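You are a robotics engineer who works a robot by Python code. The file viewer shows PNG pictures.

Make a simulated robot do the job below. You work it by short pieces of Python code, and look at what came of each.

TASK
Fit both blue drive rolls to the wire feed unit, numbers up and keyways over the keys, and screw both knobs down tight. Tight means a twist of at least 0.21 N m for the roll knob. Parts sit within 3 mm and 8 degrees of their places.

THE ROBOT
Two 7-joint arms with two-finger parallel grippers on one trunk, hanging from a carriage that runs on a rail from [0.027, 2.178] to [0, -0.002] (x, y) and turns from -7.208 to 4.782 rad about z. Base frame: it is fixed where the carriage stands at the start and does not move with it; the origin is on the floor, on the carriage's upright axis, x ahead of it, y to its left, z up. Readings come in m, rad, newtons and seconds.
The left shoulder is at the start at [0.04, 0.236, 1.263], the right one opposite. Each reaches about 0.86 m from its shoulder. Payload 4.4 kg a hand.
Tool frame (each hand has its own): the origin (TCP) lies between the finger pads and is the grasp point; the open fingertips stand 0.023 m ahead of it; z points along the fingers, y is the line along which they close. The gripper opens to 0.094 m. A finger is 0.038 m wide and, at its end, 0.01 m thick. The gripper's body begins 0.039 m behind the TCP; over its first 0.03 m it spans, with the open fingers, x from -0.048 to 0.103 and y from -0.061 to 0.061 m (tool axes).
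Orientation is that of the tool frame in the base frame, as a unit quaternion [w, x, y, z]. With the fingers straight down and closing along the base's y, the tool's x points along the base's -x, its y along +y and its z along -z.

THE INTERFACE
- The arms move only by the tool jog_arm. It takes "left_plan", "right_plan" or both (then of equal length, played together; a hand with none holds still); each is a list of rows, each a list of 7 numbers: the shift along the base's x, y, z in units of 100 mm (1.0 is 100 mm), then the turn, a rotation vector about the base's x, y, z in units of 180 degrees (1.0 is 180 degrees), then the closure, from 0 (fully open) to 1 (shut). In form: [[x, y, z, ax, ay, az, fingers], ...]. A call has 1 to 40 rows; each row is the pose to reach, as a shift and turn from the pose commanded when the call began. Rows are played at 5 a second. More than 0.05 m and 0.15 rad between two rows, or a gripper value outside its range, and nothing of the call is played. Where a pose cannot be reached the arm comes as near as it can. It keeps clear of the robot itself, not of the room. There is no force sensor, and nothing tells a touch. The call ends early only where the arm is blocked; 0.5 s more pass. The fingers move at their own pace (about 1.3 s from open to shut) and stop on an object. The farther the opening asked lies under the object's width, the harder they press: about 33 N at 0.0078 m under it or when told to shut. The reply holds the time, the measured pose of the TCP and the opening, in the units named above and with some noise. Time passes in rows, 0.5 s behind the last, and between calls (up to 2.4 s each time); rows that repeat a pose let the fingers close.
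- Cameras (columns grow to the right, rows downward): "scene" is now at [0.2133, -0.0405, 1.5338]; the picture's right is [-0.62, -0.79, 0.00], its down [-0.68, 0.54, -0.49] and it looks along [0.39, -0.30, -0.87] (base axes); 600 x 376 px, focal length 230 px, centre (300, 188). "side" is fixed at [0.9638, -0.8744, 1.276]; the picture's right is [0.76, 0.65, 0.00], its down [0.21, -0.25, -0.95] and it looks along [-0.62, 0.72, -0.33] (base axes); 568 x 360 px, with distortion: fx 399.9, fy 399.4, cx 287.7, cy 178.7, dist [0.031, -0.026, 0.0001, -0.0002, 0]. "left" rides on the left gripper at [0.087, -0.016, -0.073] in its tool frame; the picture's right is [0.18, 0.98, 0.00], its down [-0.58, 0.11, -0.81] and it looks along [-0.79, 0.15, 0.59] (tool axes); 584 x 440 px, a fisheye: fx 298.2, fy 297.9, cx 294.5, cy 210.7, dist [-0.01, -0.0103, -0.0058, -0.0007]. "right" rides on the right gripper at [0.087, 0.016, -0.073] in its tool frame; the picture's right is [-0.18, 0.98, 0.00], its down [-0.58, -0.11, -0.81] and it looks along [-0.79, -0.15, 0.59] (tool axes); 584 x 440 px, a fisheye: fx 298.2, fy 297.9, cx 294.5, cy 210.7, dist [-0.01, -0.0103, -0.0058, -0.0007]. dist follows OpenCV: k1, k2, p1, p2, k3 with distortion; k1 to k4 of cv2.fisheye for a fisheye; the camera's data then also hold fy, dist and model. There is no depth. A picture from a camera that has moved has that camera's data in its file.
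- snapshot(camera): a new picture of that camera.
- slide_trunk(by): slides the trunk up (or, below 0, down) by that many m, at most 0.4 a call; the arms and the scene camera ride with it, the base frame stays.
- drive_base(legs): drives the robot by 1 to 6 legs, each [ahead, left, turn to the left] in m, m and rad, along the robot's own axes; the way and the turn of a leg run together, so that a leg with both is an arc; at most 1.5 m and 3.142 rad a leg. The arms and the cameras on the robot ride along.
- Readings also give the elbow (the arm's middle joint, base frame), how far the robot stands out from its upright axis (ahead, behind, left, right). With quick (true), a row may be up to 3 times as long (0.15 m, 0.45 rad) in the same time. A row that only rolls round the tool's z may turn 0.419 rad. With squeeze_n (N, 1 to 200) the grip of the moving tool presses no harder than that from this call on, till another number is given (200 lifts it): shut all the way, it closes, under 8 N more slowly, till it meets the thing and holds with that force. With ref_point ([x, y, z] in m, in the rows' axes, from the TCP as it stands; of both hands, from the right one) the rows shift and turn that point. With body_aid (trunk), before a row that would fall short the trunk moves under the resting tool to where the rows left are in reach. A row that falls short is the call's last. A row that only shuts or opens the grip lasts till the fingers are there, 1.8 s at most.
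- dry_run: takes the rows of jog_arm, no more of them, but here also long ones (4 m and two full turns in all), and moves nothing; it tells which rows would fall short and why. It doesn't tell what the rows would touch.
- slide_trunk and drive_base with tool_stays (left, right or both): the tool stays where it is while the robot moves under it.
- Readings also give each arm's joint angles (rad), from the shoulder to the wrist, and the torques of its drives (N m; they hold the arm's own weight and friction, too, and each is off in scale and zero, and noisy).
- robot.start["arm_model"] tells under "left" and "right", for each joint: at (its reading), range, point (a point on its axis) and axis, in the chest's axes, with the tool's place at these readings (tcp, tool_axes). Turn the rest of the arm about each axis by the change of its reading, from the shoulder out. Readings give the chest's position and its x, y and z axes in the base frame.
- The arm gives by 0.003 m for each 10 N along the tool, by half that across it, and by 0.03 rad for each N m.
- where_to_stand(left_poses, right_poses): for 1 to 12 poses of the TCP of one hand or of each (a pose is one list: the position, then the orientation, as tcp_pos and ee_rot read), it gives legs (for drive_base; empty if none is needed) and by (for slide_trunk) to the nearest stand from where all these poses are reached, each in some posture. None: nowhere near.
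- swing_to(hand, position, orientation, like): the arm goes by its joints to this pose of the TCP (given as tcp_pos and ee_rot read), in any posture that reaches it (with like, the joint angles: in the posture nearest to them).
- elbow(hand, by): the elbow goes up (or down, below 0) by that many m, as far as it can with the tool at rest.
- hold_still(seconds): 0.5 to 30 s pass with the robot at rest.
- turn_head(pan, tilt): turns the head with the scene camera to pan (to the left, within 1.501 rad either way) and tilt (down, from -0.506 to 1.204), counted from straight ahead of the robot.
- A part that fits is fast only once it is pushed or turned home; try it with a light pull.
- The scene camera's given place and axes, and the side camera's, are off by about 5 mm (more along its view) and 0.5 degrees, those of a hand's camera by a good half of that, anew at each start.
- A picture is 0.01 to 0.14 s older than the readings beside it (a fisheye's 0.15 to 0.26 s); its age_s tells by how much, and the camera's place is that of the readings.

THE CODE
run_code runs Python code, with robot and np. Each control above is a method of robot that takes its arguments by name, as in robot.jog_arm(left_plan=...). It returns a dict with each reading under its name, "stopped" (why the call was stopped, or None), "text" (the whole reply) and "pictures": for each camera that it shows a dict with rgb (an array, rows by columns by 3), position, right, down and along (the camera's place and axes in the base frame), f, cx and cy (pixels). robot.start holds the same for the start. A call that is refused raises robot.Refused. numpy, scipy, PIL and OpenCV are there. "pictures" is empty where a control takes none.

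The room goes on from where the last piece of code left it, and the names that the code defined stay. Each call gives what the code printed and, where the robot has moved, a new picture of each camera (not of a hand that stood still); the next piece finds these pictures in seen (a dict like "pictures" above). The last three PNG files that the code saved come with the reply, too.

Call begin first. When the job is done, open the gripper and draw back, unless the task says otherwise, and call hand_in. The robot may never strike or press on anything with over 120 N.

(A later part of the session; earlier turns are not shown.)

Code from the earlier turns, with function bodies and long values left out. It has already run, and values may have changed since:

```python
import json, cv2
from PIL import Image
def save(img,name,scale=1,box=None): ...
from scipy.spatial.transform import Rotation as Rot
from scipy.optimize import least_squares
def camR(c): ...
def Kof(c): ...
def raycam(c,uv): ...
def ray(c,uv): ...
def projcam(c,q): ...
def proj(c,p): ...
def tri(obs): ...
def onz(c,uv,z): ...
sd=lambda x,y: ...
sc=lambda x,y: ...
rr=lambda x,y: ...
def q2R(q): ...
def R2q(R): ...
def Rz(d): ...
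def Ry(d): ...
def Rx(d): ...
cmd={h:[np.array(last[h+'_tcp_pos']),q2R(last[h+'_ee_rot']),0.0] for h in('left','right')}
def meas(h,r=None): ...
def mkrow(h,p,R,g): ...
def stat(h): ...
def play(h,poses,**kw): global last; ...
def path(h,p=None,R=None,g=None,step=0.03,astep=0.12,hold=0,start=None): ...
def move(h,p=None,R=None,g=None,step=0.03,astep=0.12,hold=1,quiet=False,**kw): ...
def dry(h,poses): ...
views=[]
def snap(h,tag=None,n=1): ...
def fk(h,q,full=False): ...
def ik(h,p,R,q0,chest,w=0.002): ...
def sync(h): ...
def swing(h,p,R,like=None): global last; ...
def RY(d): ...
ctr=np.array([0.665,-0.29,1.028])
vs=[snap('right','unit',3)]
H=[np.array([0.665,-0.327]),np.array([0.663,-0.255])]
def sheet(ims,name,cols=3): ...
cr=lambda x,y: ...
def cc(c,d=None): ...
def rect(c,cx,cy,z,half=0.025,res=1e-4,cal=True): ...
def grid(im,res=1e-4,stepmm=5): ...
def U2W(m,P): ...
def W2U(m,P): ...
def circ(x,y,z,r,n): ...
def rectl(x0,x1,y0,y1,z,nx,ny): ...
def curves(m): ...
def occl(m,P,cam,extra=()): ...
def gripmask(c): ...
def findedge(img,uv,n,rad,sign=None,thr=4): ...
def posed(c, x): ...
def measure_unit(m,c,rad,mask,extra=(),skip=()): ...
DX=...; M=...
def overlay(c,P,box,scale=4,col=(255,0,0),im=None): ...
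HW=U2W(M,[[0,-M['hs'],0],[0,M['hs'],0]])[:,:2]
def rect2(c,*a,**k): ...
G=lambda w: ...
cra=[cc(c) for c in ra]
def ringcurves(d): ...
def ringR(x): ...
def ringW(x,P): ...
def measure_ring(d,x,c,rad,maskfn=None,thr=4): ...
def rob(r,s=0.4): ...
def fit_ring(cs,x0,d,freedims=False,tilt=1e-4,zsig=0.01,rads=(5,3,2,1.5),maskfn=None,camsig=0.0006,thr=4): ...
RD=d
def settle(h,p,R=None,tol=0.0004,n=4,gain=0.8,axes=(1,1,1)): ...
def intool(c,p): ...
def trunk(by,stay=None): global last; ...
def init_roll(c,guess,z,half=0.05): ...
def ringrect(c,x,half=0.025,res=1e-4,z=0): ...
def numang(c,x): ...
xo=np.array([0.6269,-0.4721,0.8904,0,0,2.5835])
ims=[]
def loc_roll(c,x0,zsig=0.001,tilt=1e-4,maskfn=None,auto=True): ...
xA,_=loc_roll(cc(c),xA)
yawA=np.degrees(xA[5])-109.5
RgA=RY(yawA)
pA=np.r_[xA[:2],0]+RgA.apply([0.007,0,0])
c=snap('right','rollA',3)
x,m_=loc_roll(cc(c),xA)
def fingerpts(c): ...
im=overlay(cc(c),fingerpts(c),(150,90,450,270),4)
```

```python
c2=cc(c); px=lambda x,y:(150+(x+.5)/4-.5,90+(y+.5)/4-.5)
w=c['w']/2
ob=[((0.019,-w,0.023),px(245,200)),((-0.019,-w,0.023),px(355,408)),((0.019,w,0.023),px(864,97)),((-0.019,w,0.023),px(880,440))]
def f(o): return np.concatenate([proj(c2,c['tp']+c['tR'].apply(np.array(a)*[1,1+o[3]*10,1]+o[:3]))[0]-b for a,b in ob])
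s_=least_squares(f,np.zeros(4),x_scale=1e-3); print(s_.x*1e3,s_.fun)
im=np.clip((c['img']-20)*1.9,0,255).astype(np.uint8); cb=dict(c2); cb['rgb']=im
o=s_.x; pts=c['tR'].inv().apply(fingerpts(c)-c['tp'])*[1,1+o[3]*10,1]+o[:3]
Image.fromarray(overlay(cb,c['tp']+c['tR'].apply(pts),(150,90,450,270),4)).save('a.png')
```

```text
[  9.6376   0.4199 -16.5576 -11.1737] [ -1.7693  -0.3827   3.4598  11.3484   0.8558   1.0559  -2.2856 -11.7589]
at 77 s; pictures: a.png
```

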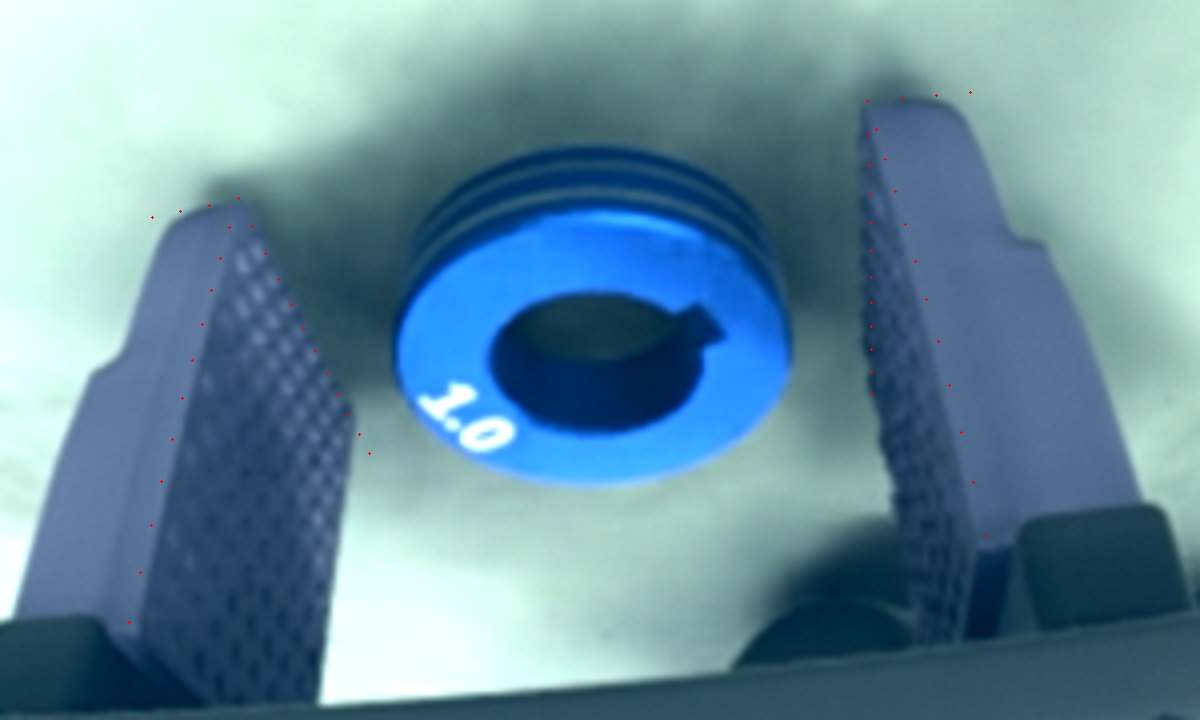

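```python
ob=[((1,-1,w),px(245,200)),((-1,-1,w),px(355,410)),((1,1,w),px(862,99)),
    ((1,-1,0.047),cr(236,380)),((-1,-1,0.047),cr(330,538)),((1,1,0.047),cr(913,279))]
def f(o): return np.r_[np.concatenate([proj(c2,c['tp']+c['tR'].apply([a[0]*o[4]+o[0],a[1]*(a[2]+o[3])+o[1],0.023+o[2]]))[0]-b for a,b in ob])]
s_=least_squares(f,[0,0,0,0,0.019],x_scale=1e-3); print(s_.x*1e3,s_.fun)
```

```text
[-0.1391 -1.9372 -2.709   0.6306 18.3023] [-0.0628 -0.4075 -0.0699  1.4018 -0.0692  1.0499 -0.0108  0.0128  0.0614 -1.4724  0.1359 -0.671 ]
at 77 s; pictures: none, as the robot has not moved
```

```python
TIPZ=0.0203
move('right',cmd['right'][0]+[0,0,-0.0045]+RgA.apply([-0.0015,0,0]),step=0.003,hold=2)
c=snap('right','rollA',2); x,m_=loc_roll(cc(c),xA); t=intool(c,x[:3]); print(t*1e3)
if abs(t[1]+0.0019)<0.003 and 0.0085<t[2]<0.0125:
    move('right',g=G(0.048),hold=2)
    move('right',g=1.0,hold=4,squeeze_n=30)
    c=snap('right','heldA',3); x,m_=loc_roll(cc(c),xA); print(intool(c,x[:3])*1e3)
```

```text
right t 77.4 p [ 0.6638 -0.5194  0.9028] err mm [ 1.2  -0.29  1.24] rot err deg [ 0.04 -0.11 -0.02] w 0.0617 q [1.412, 0.654, -1.602, 0.494, 1.625, -1.4, -0.874] tq [22.3, 1.19, 4.64, -0.54, -0.04, 0.23, -0.12] stop None
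roll [ 0.6696 -0.5154  0.8894] tilt [-0.  0.] key(edge) 150.7 key(num) 151.2 rms 0.27 n 143
[-6.9653 -0.7107 13.388 ]
at 77 s; pictures: scene, right, side
```

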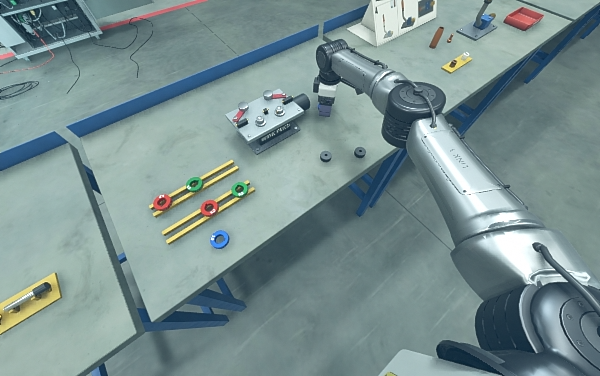

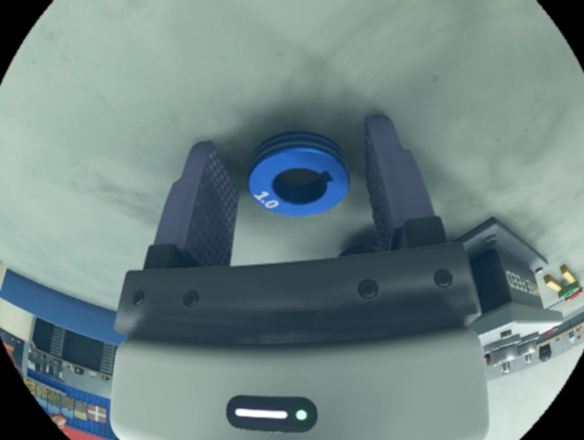

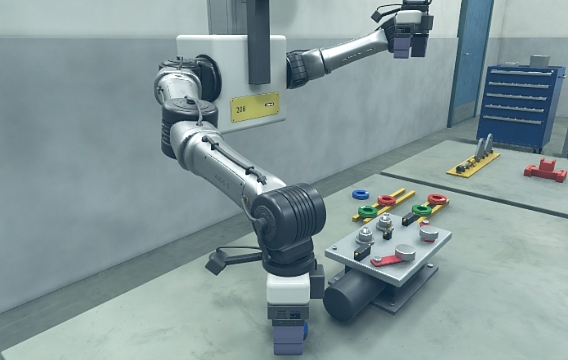

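```python
def bright(c,k=1.9): 
    o=dict(c); o['rgb']=np.clip((c['img']-20)*k,0,255).astype(np.uint8); return o
save(bright(c,1.6)['rgb'],'a.png',4,(150,90,450,270))
s2=snap('side',n=4); save(s2['rgb'],'b.png',7,(240,250,380,360))
move('right',cmd['right'][0]+[0,0,0.0018],hold=2)
c=snap('right','rollA',2); x,m_=loc_roll(cc(c),xA); t=intool(c,x[:3]); print(t*1e3)
```

```text
right t 78.1 p [ 0.664  -0.5195  0.904 ] err mm [ 1.4  -0.39  0.64] rot err deg [0.   0.   0.09] w 0.0617 q [1.414, 0.656, -1.602, 0.496, 1.625, -1.401, -0.874] tq [24.34, 1.44, 4.85, -0.88, -0.08, -0.18, -0.13] stop None
roll [ 0.6688 -0.5144  0.8915] tilt [ 0. -0.] key(edge) 150.7 key(num) 151.5 rms 0.28 n 136
[-6.9898  0.7079 12.4655]
at 78 s; pictures: scene, side, a.png, b.png
```

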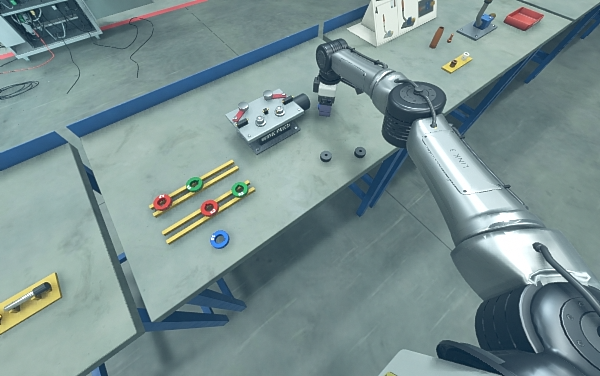

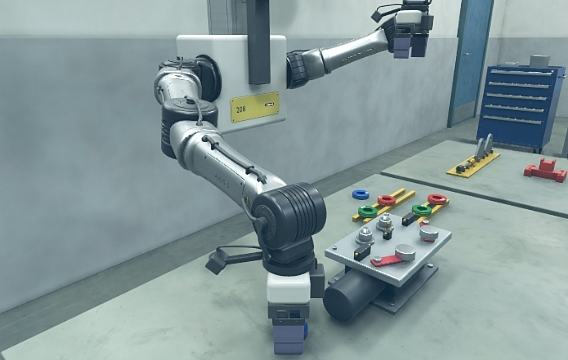

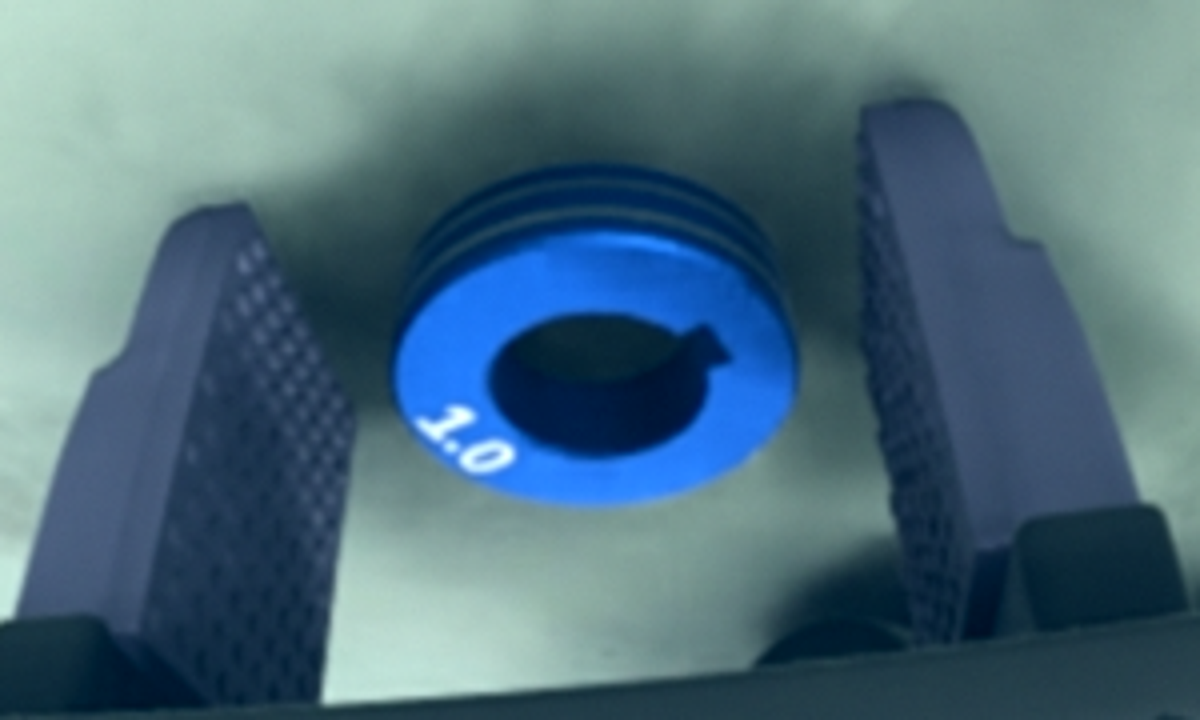

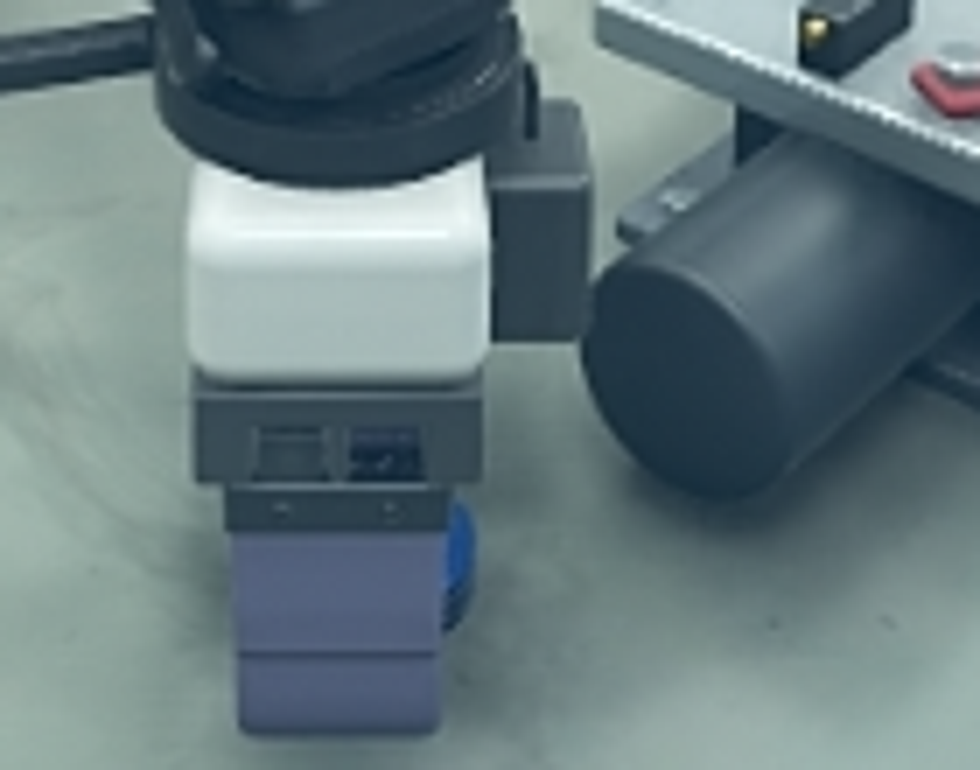

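```python
move('right',cmd['right'][0]+[0,0,0.0007],g=G(0.049),hold=2)
move('right',g=1.0,hold=5,squeeze_n=30)
c=snap('right','heldA',2); x,m_=loc_roll(cc(c),xA); print(intool(c,x[:3])*1e3)
move('right',cmd['right'][0]+[0,0,0.02],step=0.005,hold=0)
move('right',cmd['right'][0]+[-0.02,0.0,0.11],step=0.02,hold=3)
c=snap('right','heldA',3); save(bright(c,1.3)['rgb'],'a.png',5,(190,100,410,250))
```

```text
right t 79.3 p [ 0.6639 -0.5194  0.904 ] err mm [ 1.3  -0.29 -0.06] rot err deg [0.   0.   0.09] w 0.0491 q [1.414, 0.656, -1.602, 0.496, 1.625, -1.401, -0.874] tq [24.04, 2.0, 4.76, -0.63, -0.12, -0.13, -0.07] stop None
right t 81.1 p [ 0.6638 -0.5194  0.904 ] err mm [ 1.2  -0.29 -0.06] rot err deg [0.   0.   0.09] w 0.0425 q [1.414, 0.656, -1.602, 0.497, 1.623, -1.401, -0.873] tq [23.98, 1.82, 4.65, -0.68, -0.14, -0.1, -0.07] stop None
roll [ 0.6695 -0.5148  0.8907] tilt [ 0. -0.] key(edge) 150.8 key(num) 153.2 rms 0.27 n 140
[-7.2724 -0.238  13.3455]
right t 82.5 p [ 0.6633 -0.5205  0.9247] err mm [ 0.7  -1.39  0.64] rot err deg [0.   0.   0.09] w 0.0425 q [1.445, 0.681, -1.597, 0.543, 1.611, -1.433, -0.85] tq [25.15, 1.03, 5.45, -0.73, -0.1, -0.18, -0.12] stop None
right t 84.6 p [ 0.6422 -0.5169  1.0345] err mm [-0.4   2.21  0.44] rot err deg [0.   0.   0.09] w 0.0425 q [1.665, 0.819, -1.663, 0.817, 1.634, -1.599, -0.714] tq [23.5, -1.12, 7.46, -0.39, -0.13, -0.21, -0.08] stop None
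at 85 s; pictures: scene, right, side, a.png
```

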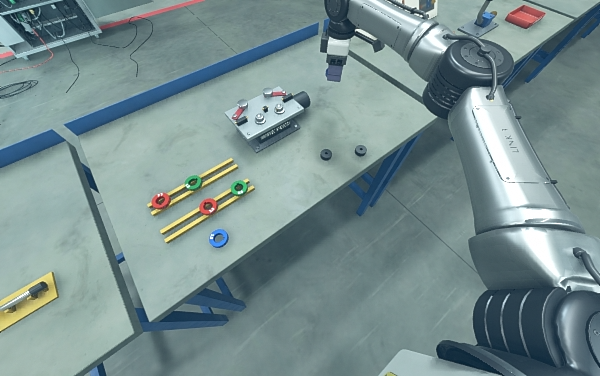

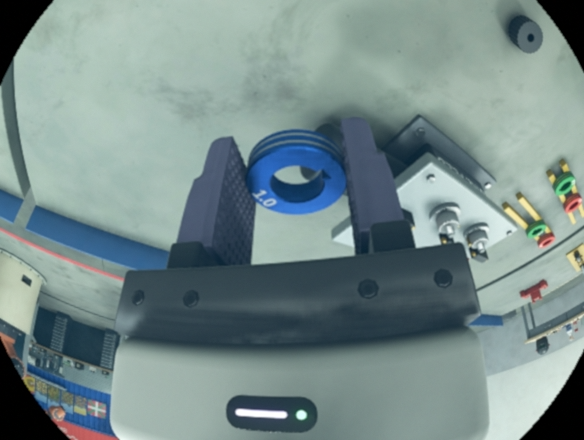

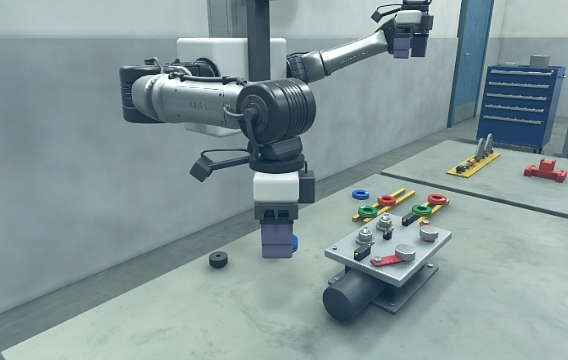

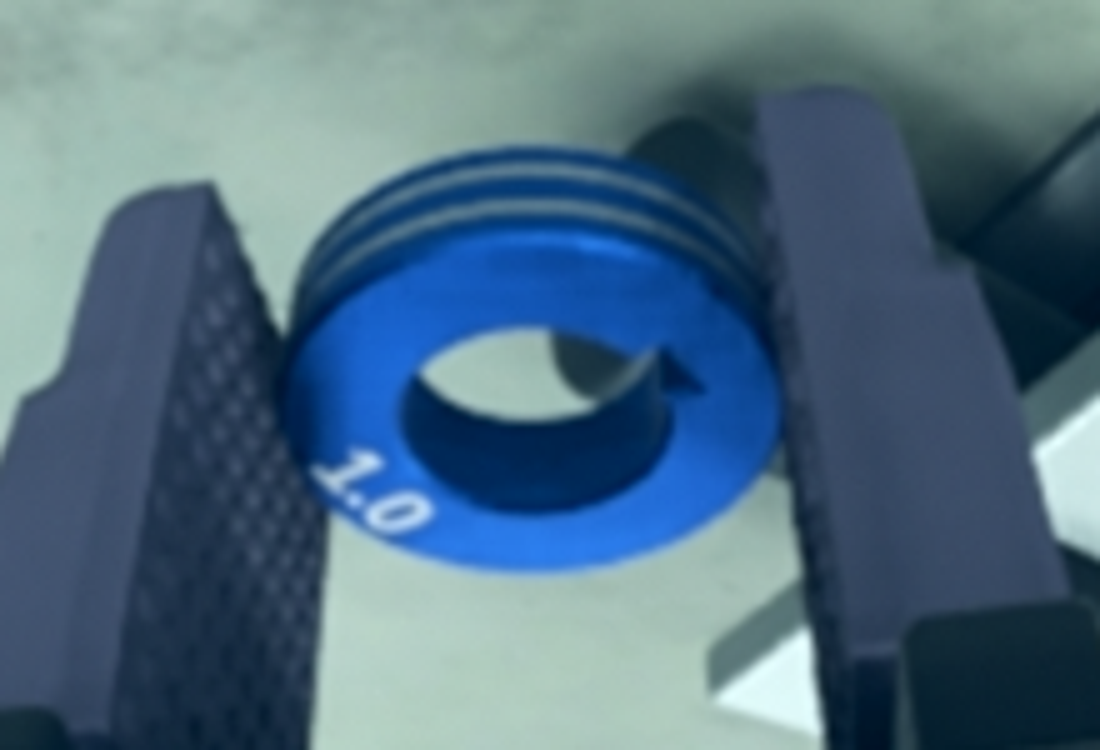

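```python
KEY=[109.5,-35.0]
def held_guess(c,t,keyrel):  # ring pose from in-hand offset
    p=c['tp']+c['tR'].apply(t); xa=c['tR'].apply([1,0,0])
    return np.array([*p,0,0,np.arctan2(xa[1],xa[0])+np.radians(keyrel)])
def keyrel(c,x):
    xa=c['tR'].apply([1,0,0]); return (np.degrees(x[5]-np.arctan2(xa[1],xa[0]))+180)%360-180
def mkmask(c,rings=(),d=None):
    c2=cc(c); m=np.zeros((440,584),np.uint8); w=c['w']/2
    for s in(-1,1):
        P=[[a,s*(w+b)-0.001,z] for a in(-.02,.02) for b,z in((-.001,.023),(.011,.023),(.016,0.005),(.02,-.04),(-.001,-.04))]
        cv2.fillConvexPoly(m,cv2.convexHull(proj(c2,c['tp']+c['tR'].apply(P)).astype(np.int32)),1)
    if c['h']=='right': cv2.fillPoly(m,[np.array([(118,266),(300,258),(470,236),(495,330),(495,440),(105,440)])],1)
    for x in rings: cv2.fillConvexPoly(m,cv2.convexHull(proj(c2,ringW(x,ringcurves(d or RD)[0])).astype(np.int32)),1)
    return cv2.dilate(m,np.ones((7,7),np.uint8))
def fit_unit(c,mask,extra=(),skip=(),rads=(5,3,2,1.5,1.5),rs=0.003):
    c2=cc(c); D=np.zeros(6); W=U2W(M,curves(M)[0])
    for rad in rads:
        idx,e,n,w=measure_unit(M,posed(c2,D),rad,mask,extra,skip)
        f=lambda y:np.r_[rob(((proj(posed(c2,y),W[idx])-e)*n).sum(1)*w),y/[.001,.001,.001,rs,rs,rs]*.6]
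        s=least_squares(f,D,x_scale=1e-3,max_nfev=15); D=s.x
    print('unit: cam corr mm',(D[:3]*1e3).round(2),'deg',np.degrees(D[3:]).round(2),'rms %.2f n %d'%(np.std(s.fun),len(idx)))
    return posed(c2,D),W[idx]
def heldmask(c):
    def fn(P,nm,W,uv):
        t=intool(c,W); return ~(((nm=='ot')|(nm=='ob'))&(np.abs(t[:,1])>c['w']/2-0.003))
    return fn
xh,_=loc_roll(cc(c),held_guess(c,[-0.0073,-0.0002,0.0133],0),zsig=0.002,tilt=0.02,maskfn=heldmask(c))
tA=intool(c,xh[:3]); krA=keyrel(c,xh); print(tA*1e3,krA)
yawI=KEY[0]-krA-180; yawI=(yawI+180)%360-180; print(yawI)
RI=RY(yawI)
def tcp_for(k,zb,t,R,th=0.012): return np.r_[HW[k],zb+th]-R.apply(t)
move('right',[0.64,-0.42,1.06],RY(20),step=0.025,hold=0)
move('right',tcp_for(0,1.015,tA,RI),RI,step=0.02,hold=0)
move('right',tcp_for(0,0.996,tA,RI),RI,step=0.008,hold=3)
def look_roll(k,t,kr,extra=(),skip=(),tilt=0.02,name='a.png'):
    c=snap('right','ins',3); xg=held_guess(c,t,kr)
    cu,W=fit_unit(c,mkmask(c,[xg]),extra,skip)
    xt,m_=loc_roll(cc(c),xg,zsig=0.001,tilt=tilt,maskfn=heldmask(c),auto=False)
    # carry the roll pose into the unit-fitted frame
    Rd=camR(cu)@camR(cc(c)).T; top=cu['position']+Rd@(xt[:3]-cc(c)['position']); Rr=Rd@ringR(xt)
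    bot=top-Rr[:,2]*RD['t']; ka=np.degrees(np.arctan2(Rr[1,0],Rr[0,0]))
    print('in hand',(intool(c,xt[:3])*1e3).round(2),'keyrel %.1f'%keyrel(c,xt),'| bottom-hub mm',((bot[:2]-HW[k])*1e3).round(2),'zb %.4f'%bot[2],'normal',np.degrees(Rr[:2,2]).round(2),'key err %.1f'%((ka-KEY[k]+180)%360-180))
    box=(130,30,470,260); im=overlay(cu,W,box,4)
    Image.fromarray(overlay(cc(c),ringW(xt,ringcurves(RD)[0])[m_[0]],box,4,(255,255,0),im)).save(name)
    return c,bot,ka
c,bot,ka=look_roll(0,tA,krA)
```

```text
roll [ 0.6486 -0.5129  1.0209] tilt [ 0.65 -0.52] key(edge) 150.5 key(num) 153.5 rms 0.35 n 135
[-7.4546 -1.1822 13.567 ] -70.25163837539588
-0.24836162460411515
right t 86.2 p [ 0.6397 -0.4197  1.0605] err mm [-0.3  0.3  0.5] rot err deg [-0.04  0.23 -0.08] w 0.0425 q [1.714, 0.801, -1.653, 1.089, 1.651, -1.639, -0.061] tq [22.62, -1.6, 9.08, -0.87, -0.04, -0.05, -0.11] stop None
right t 87.7 p [ 0.6654 -0.3343  1.041 ] err mm [-1.66 -0.77  0.43] rot err deg [ 0.34 -0.    0.02] w 0.0425 q [1.653, 0.654, -1.627, 1.068, 1.635, -1.593, 0.415] tq [25.39, -0.74, 8.95, -0.45, 0.02, -0.16, -0.14] stop None
right t 89.0 p [ 0.6676 -0.332   1.0223] err mm [0.54 1.53 0.73] rot err deg [ 0.34 -0.    0.02] w 0.0425 q [1.621, 0.653, -1.625, 1.063, 1.623, -1.567, 0.414] tq [25.61, -0.97, 8.75, -0.43, -0.1, -0.13, -0.07] stop None
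unit: cam corr mm [ 1.2   0.18 -0.45] deg [ 0.11 -0.05 -0.05] rms 0.27 n 226
roll [ 0.674  -0.3344  1.0092] tilt [-0.09 -0.83] key(edge) 119.4 key(num) 119.4 rms 0.29 n 130
in hand [-6.44 -2.49 13.07] keyrel -60.4 | bottom-hub mm [0.96 0.57] zb 0.9970 normal [-0.87 -0.02] key err 9.8
at 89 s; pictures: scene, right, side, a.png
```

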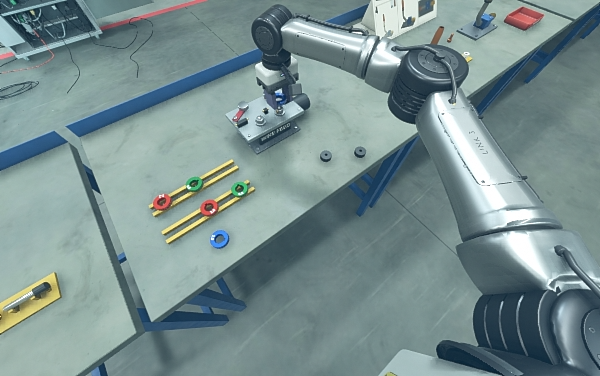

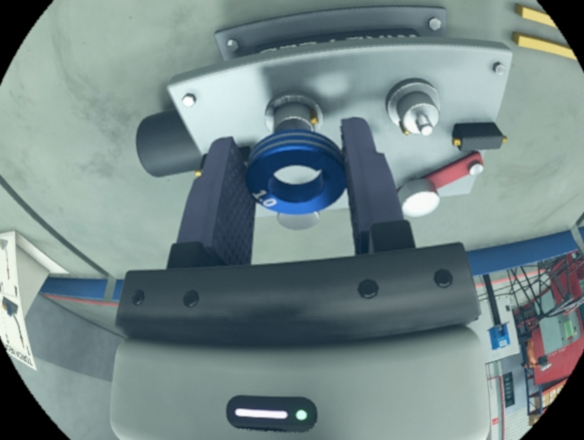

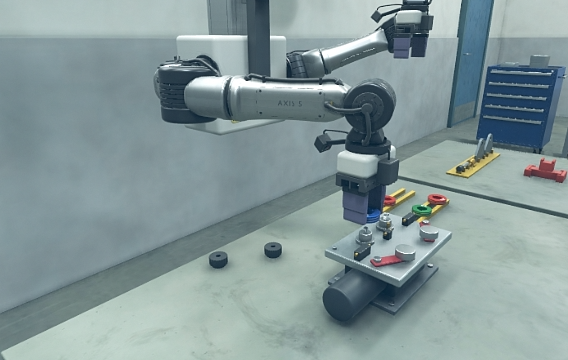

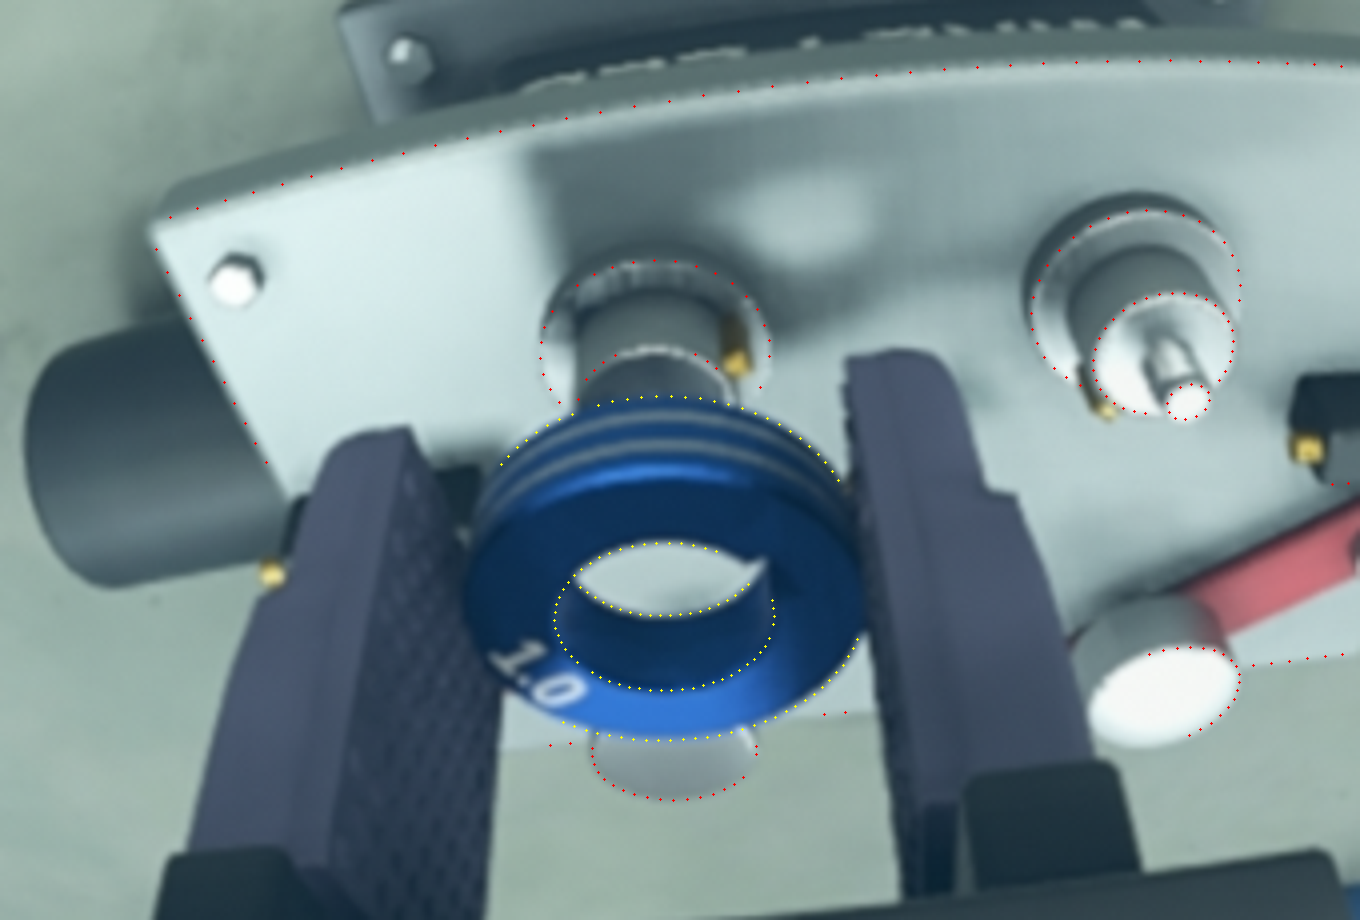

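```python
for v in views:
    if v['h']=='right': print(v['id'],v['tag'],(intool(v,v['position'])*1e3).round(2),np.degrees((v['tR'].inv()*Rot.from_matrix(camR(v))*(views[0]['tR'].inv()*Rot.from_matrix(camR(views[0]))).inv()).as_rotvec()).round(2),v['age_s'])
def numang(c,x):
    im,X,Y=ringrect(c,x); r=np.hypot(X,Y); a=np.arctan2(-Y,-X)
    m=(r>0.0128)&(r<0.0207)&(np.abs(a)<0.75); q=im[...,0]/np.maximum(im[...,2],1)
    w=np.clip((q-0.48)/0.12,0,1)*m
    return np.degrees((w*a).sum()/w.sum()), (w*r).sum()/w.sum()*1e3
for cx_ in cra:
    xx_,_,_,ms_,e=fit_ring([cx_],xo,RD,zsig=0.001,rads=(3,2,1.5)); print(np.degrees(xx_[5]),np.degrees(xx_[5])+numang(cx_,xx_)[0])
ims=[]
for v in [v for v in views if v['tag'] in('heldA','ins')]:
    xg=held_guess(v,tA,krA); xx_,_,_,ms_,e=fit_ring([cc(v)],xg,RD,zsig=0.001,tilt=.02,rads=(5,3,2,1.5),maskfn=heldmask(v)); xx_[5]=xg[5]
    print(numang(cc(v),xx_),((xx_[:3]-cc(v)['position'])@camR(cc(v))*1e3).round(2))
    ims.append(grid(np.clip(ringrect(cc(v),xx_)[0]*1.6,0,255).astype(np.uint8)))
sheet(ims,'a.png')
```

```text
0 None [ 88.09  14.8  -73.55] [0. 0. 0.] 0.2
1 unit [ 88.    17.45 -73.37] [ 0.1   0.21 -0.13] 0.209
2 unit [ 87.02  14.44 -72.24] [ 0.3  -0.03 -0.05] 0.208
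3 unit [ 88.39  15.72 -74.66] [ 0.05  0.12 -0.23] 0.207
4 unit [ 87.66  16.86 -74.35] [ 0.07  0.14 -0.07] 0.206
5 unit [ 88.8   17.65 -74.34] [ 0.07  0.1  -0.02] 0.205
6 unit [ 87.43  16.38 -73.33] [ 0.01  0.01 -0.1 ] 0.205
7 unit [ 88.39  17.75 -74.75] [ 0.01  0.2  -0.13] 0.204
8 unit [ 88.39  15.4  -74.25] [ 0.16  0.1  -0.18] 0.203
9 unit [ 87.62  15.72 -74.16] [ 0.02  0.21 -0.1 ] 0.202
10 unit [ 86.72  14.78 -74.53] [ 0.01  0.42 -0.03] 0.201
11 unit [ 85.93  17.39 -72.9 ] [0.1  0.16 0.07] 0.199
12 unit [ 88.6   17.1  -73.25] [ 0.09  0.08 -0.19] 0.198
13 unit [ 87.76  17.91 -75.12] [ 0.15  0.15 -0.1 ] 0.197
14 unit [ 86.4   17.1  -73.54] [-0.03  0.29 -0.18] 0.197
15 unit [ 86.84  16.06 -73.3 ] [ 0.19  0.11 -0.15] 0.196
16 unit [ 86.    16.61 -74.7 ] [ 0.17  0.13 -0.11] 0.195
17 unit [ 87.15  16.6  -73.33] [-0.04  0.11 -0.12] 0.21
18 rollA [ 87.75  16.8  -73.32] [ 0.08  0.21 -0.1 ] 0.225
19 rollA [ 87.47  15.76 -74.56] [ 0.08  0.19 -0.13] 0.223
20 rollA [ 88.9   15.91 -73.16] [-0.01  0.19 -0.05] 0.222
21 rollA [ 86.22  16.74 -75.1 ] [-0.01  0.28 -0.12] 0.22
22 rollA [ 86.56  14.6  -74.7 ] [ 0.16  0.19 -0.04] 0.216
23 rollA [ 87.85  15.88 -74.2 ] [ 0.2   0.26 -0.16] 0.216
24 rollA [ 87.21  15.24 -73.5 ] [ 0.09  0.3  -0.13] 0.198
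25 rollA [ 87.45  16.21 -73.1 ] [ 0.13  0.08 -0.1 ] 0.212
26 rollA [ 87.61  14.84 -74.59] [-0.01  0.04 -0.04] 0.194
27 rollA [ 86.38  14.3  -74.6 ] [ 0.01  0.08 -0.08] 0.21
28 rollA [ 87.74  14.82 -72.47] [ 0.08  0.31 -0.14] 0.21
30 rollA [ 87.38  16.35 -73.4 ] [ 0.02  0.21 -0.12] 0.209
31 heldA [ 87.31  16.28 -73.5 ] [ 0.02  0.25 -0.12] 0.208
32 heldA [ 87.73  15.33 -73.7 ] [-0.14  0.15 -0.05] 0.206
33 ins [ 88.16  14.49 -73.61] [ 0.17  0.18 -0.16] 0.203
147.44339538102398 150.01274139408346
147.60315594912566 150.7168545161085
148.26606052324934 150.74319759926982
150.28421539003511 150.00331723362234
(np.float64(3.756002942600711), np.float64(17.832715301555023)) [  0.87 -11.26 130.14]
(np.float64(3.8596035212767186), np.float64(17.851029162317214)) [  0.81 -11.37 130.83]
(np.float64(3.561083104151153), np.float64(17.613657868929245)) [  0.54 -11.3  130.23]
at 89 s; pictures: a.png
```

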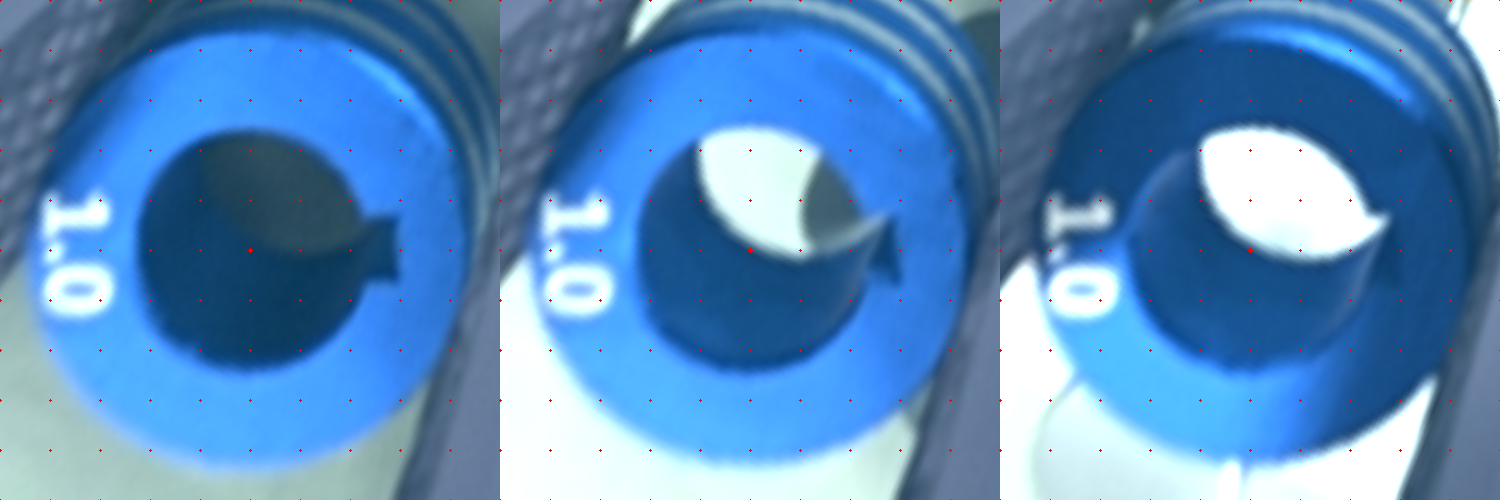

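```python
rv=[v for v in views if v['h']=='right']
MP=np.mean([intool(v,v['position']) for v in rv],0); MR=Rot.concatenate([v['tR'].inv()*Rot.from_matrix(camR(v)) for v in rv]).mean()
print(MP)
cmds=[(ctr,y) for y in(0,45,90,135,180)]+[(np.r_[H[k],1.018]-RY(y).apply([0.012,0,0]),y) for y,k in ((180,1),(135,1),(90,0),(45,1),(0,1),(-45,1),(-90,1),(-130,1),(-130,0),(-90,0),(-45,0),(0,0))]
def toolpose(c):  # tool pose implied by a (nominal) camera pose
    R=Rot.from_matrix(camR(c))*MR.inv(); return c['position']-R.apply(MP),R
E=[]
for i,v in enumerate(vs):
    pg,Rg=toolpose(v); true=pg+DX[i+1][:3]
    E.append(np.r_[true-cmds[i][0],true-pg,true-v['tp'],pg-cmds[i][0],np.degrees((Rg*RY(cmds[i][1]).inv()).as_rotvec())/1e3]*1e3)
E=np.array(E); print(E.round(2)); print(E.std(0).round(2)); print(E.mean(0).round(2))
```

```text
[ 0.0875  0.016  -0.0739]
[[-0.14 -1.17 -0.88 -0.07 -0.98 -0.34 -0.64  0.43 -0.88 -0.07 -0.19 -0.54  0.08  0.04  0.03]
 [ 1.42 -0.52 -0.08 -0.46 -0.33  0.49  1.42 -1.22 -0.78  1.89 -0.19 -0.57  0.1   0.    0.13]
 [ 1.16 -0.44 -0.29 -0.05  0.07 -0.06  0.06 -0.74  0.81  1.2  -0.52 -0.23  0.13  0.26  0.13]
 [ 0.94 -1.33 -0.86  0.47 -0.88  0.2   0.04 -1.53  0.74  0.47 -0.45 -1.06  0.07  0.12  0.04]
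 [-0.19 -1.07  0.15 -0.74  0.02 -1.14  0.51 -1.47 -0.55  0.55 -1.09  1.28  0.11  0.07 -0.08]
 [ 0.46 -1.24 -0.46  0.61  0.17  0.85  0.36 -0.24  0.54 -0.14 -1.4  -1.3   0.06  0.15 -0.12]
 [ 0.59 -1.84 -0.52 -0.55  1.01 -0.05 -1.19 -0.96  0.78  1.15 -2.85 -0.48  0.08  0.08 -0.15]
 [-0.62 -1.04 -0.28 -0.06 -0.13 -0.39  0.58 -0.94  0.12 -0.57 -0.91  0.11  0.22 -0.09  0.08]
 [ 0.54 -0.97  0.51  0.08 -0.17 -0.02  0.13 -0.48  0.21  0.46 -0.8   0.53 -0.1   0.02 -0.08]
 [-0.17  0.52 -0.12 -0.28  0.51  0.    0.13 -0.78  0.28  0.11  0.01 -0.12 -0.17  0.14  0.04]
 [ 0.69  0.62 -0.17  0.06  0.55 -0.13  1.88  0.24 -1.07  0.63  0.07 -0.05 -0.02  0.02  0.02]
 [ 0.88 -0.   -0.41 -0.69 -0.69  0.76  0.48  0.3   0.29  1.57  0.68 -1.18 -0.16  0.1   0.09]
 [ 0.8  -0.83  0.03  0.06 -0.38  0.22  1.59 -1.32  1.53  0.74 -0.45 -0.19 -0.11  0.12 -0.1 ]
 [ 1.72 -1.24  0.9   0.62  0.53 -0.08  1.01 -1.04 -0.6   1.1  -1.77  0.98 -0.07  0.06 -0.02]
 [ 0.48 -0.4   1.22 -0.16  0.23  0.66 -0.22 -0.5   0.22  0.63 -0.62  0.56 -0.14  0.04 -0.11]
 [ 1.1   0.18  0.45  0.39  0.15 -1.27  1.79 -0.6  -0.35  0.71  0.03  1.72 -0.09  0.05  0.19]
 [ 1.79  0.32 -0.4   0.38 -0.32  0.18  0.79  0.42 -0.3   1.41  0.63 -0.58  0.11  0.06  0.02]]
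[0.66 0.7  0.56 0.42 0.52 0.56 0.82 0.63 0.69 0.63 0.85 0.83 0.12 0.07 0.1 ]
[ 0.67 -0.61 -0.07 -0.02 -0.04 -0.01  0.51 -0.61  0.06  0.7  -0.58 -0.07  0.01  0.07  0.01]
at 89 s; pictures: none, as the robot has not moved
```

```python
for v in rv: v['tpr']=v['tp']; v['tp'],v['tR']=toolpose(v)
_snap=snap
def snap(h,tag=None,n=1):
    c=_snap(h,tag,n)
    if h=='right': c['tpr']=c['tp']; c['tp'],c['tR']=toolpose(c)
    return c
def inhand(v,t,kr,tilt=0.01,d=None):
    xg=held_guess(v,t,kr); x,_,_,ms_,e=fit_ring([cc(v)],xg,d or RD,zsig=0.002,tilt=tilt,rads=(4,3,2,1.5),maskfn=heldmask(v))
    xn=x.copy(); xn[5]=xg[5]
    kn=kr+numang(cc(v),xn)[0]-2.3 if d is None else 0
    return x,intool(v,x[:3]),v['tR'].inv().apply(ringR(x)[:,2]),keyrel(v,x),kn,ms_[0],e
for v in [v for v in views if v['tag'] in('heldA','ins')]:
    x,t,n,ke,kn,_,e=inhand(v,tA,krA); print(t*1e3,np.degrees(n[:2]),ke,kn,e)
```

```text
[-7.2123 -0.5651 12.8344] [0.122  0.0233] -69.84076646693475 -68.86758108679444 0.25948631798175736
[-7.4016 -0.6603 13.03  ] [0.2595 0.176 ] -71.1912382705931 -68.80818829822105 0.36136281704703677
[-7.0752 -0.9386 12.7732] [0.3482 0.2913] -68.75747773511289 -68.935519954251 0.28930848714508445
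at 89 s; pictures: none, as the robot has not moved
```

```python
tA=np.array([-0.00722,-0.00065,0.01285]); krA=-69.4
def look(k,t,kr,extra=(),skip=(),name='a.png',d=None,box=(130,30,470,260)):
    d=d or RD
    c=snap('right','ins',3); xg=held_guess(c,t,kr)
    cu,W=fit_unit(c,mkmask(c,[xg],d),extra,skip)
    x,ti,n,ke,kn,m_,e=inhand(c,t,kr,d=None if d is RD else d)
    Rd=camR(cu)@camR(cc(c)).T; Rt=Rot.from_matrix(Rd)*c['tR']; tp=cu['position']+Rd@(c['tp']-cc(c)['position'])
    bot=tp+Rt.apply(np.array(t)+[0,0,d['t']]); xa=Rt.apply([1,0,0]); ka=np.degrees(np.arctan2(xa[1],xa[0]))+kr
    print('  in hand now',(ti*1e3).round(2),'tilt',np.degrees(n[:2]).round(1),'key edge/num %.1f %.1f rms %.2f'%(ke,kn,e))
    print('  bottom-hub mm',((bot[:2]-HW[k])*1e3).round(2),'zb %.4f'%bot[2],'tool tilt',np.degrees(Rt.apply([0,0,-1])[:2]).round(2),'key err %.1f'%((ka-KEY[k]+180)%360-180),'true-cmd',((tp-cmd['right'][0])*1e3).round(2))
    im=overlay(cu,W,box,4)
    Image.fromarray(overlay(cc(c),ringW(x,ringcurves(d)[0])[m_[0]],box,4,(255,255,0),im)).save(name)
    return c,bot,ka
RI=RY((KEY[0]-krA)%360-180)
move('right',tcp_for(0,0.990,tA,RI)+[-0.0006,0.0006,0],RI,step=0.004,hold=2)
c,bot,ka=look(0,tA,krA)
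e=np.r_[HW[0]-bot[:2],0.977-bot[2]]
if np.abs(e[:2]).max()<0.003:
    move('right',cmd['right'][0]+e*[.7,.7,1],step=0.003,hold=2)
    c,bot,ka=look(0,tA,krA,name='b.png')
```

```text
right t 89.9 p [ 0.6674 -0.3323  1.0158] err mm [0.7  1.05 0.95] rot err deg [0.23 0.11 0.18] w 0.0425 q [1.611, 0.649, -1.627, 1.063, 1.618, -1.56, 0.428] tq [25.1, -0.32, 8.74, -0.38, -0.06, -0.18, -0.06] stop None
unit: cam corr mm [-0.49 -0.29 -1.23] deg [-0.02 -0.   -0.04] rms 0.25 n 225
  in hand now [-6.87 -0.93 12.51] tilt [0.6 0.2] key edge/num -68.6 -69.0 rms 0.31
  bottom-hub mm [0.54 0.91] zb 0.9900 tool tilt [ 0.15 -0.11] key err 0.1 true-cmd [ 1.2   0.25 -0.1 ]
right t 91.5 p [ 0.6673 -0.3346  1.0024] err mm [ 0.97 -0.61  0.58] rot err deg [0.12 0.11 0.18] w 0.0425 q [1.59, 0.651, -1.627, 1.061, 1.609, -1.541, 0.426] tq [24.65, 0.1, 8.79, -0.23, -0.03, -0.07, -0.1] stop None
unit: cam corr mm [ 0.4  -0.7  -0.75] deg [-0.09 -0.02 -0.02] rms 0.26 n 221
  in hand now [-10.11  -1.6   14.7 ] tilt [-0.4 -0.2] key edge/num -64.4 -70.4 rms 0.34
  bottom-hub mm [0.91 0.62] zb 0.9767 tool tilt [ 0.1  -0.09] key err 0.1 true-cmd [ 1.93  0.61 -0.4 ]
at 91 s; pictures: scene, right, side, a.png, b.png
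```

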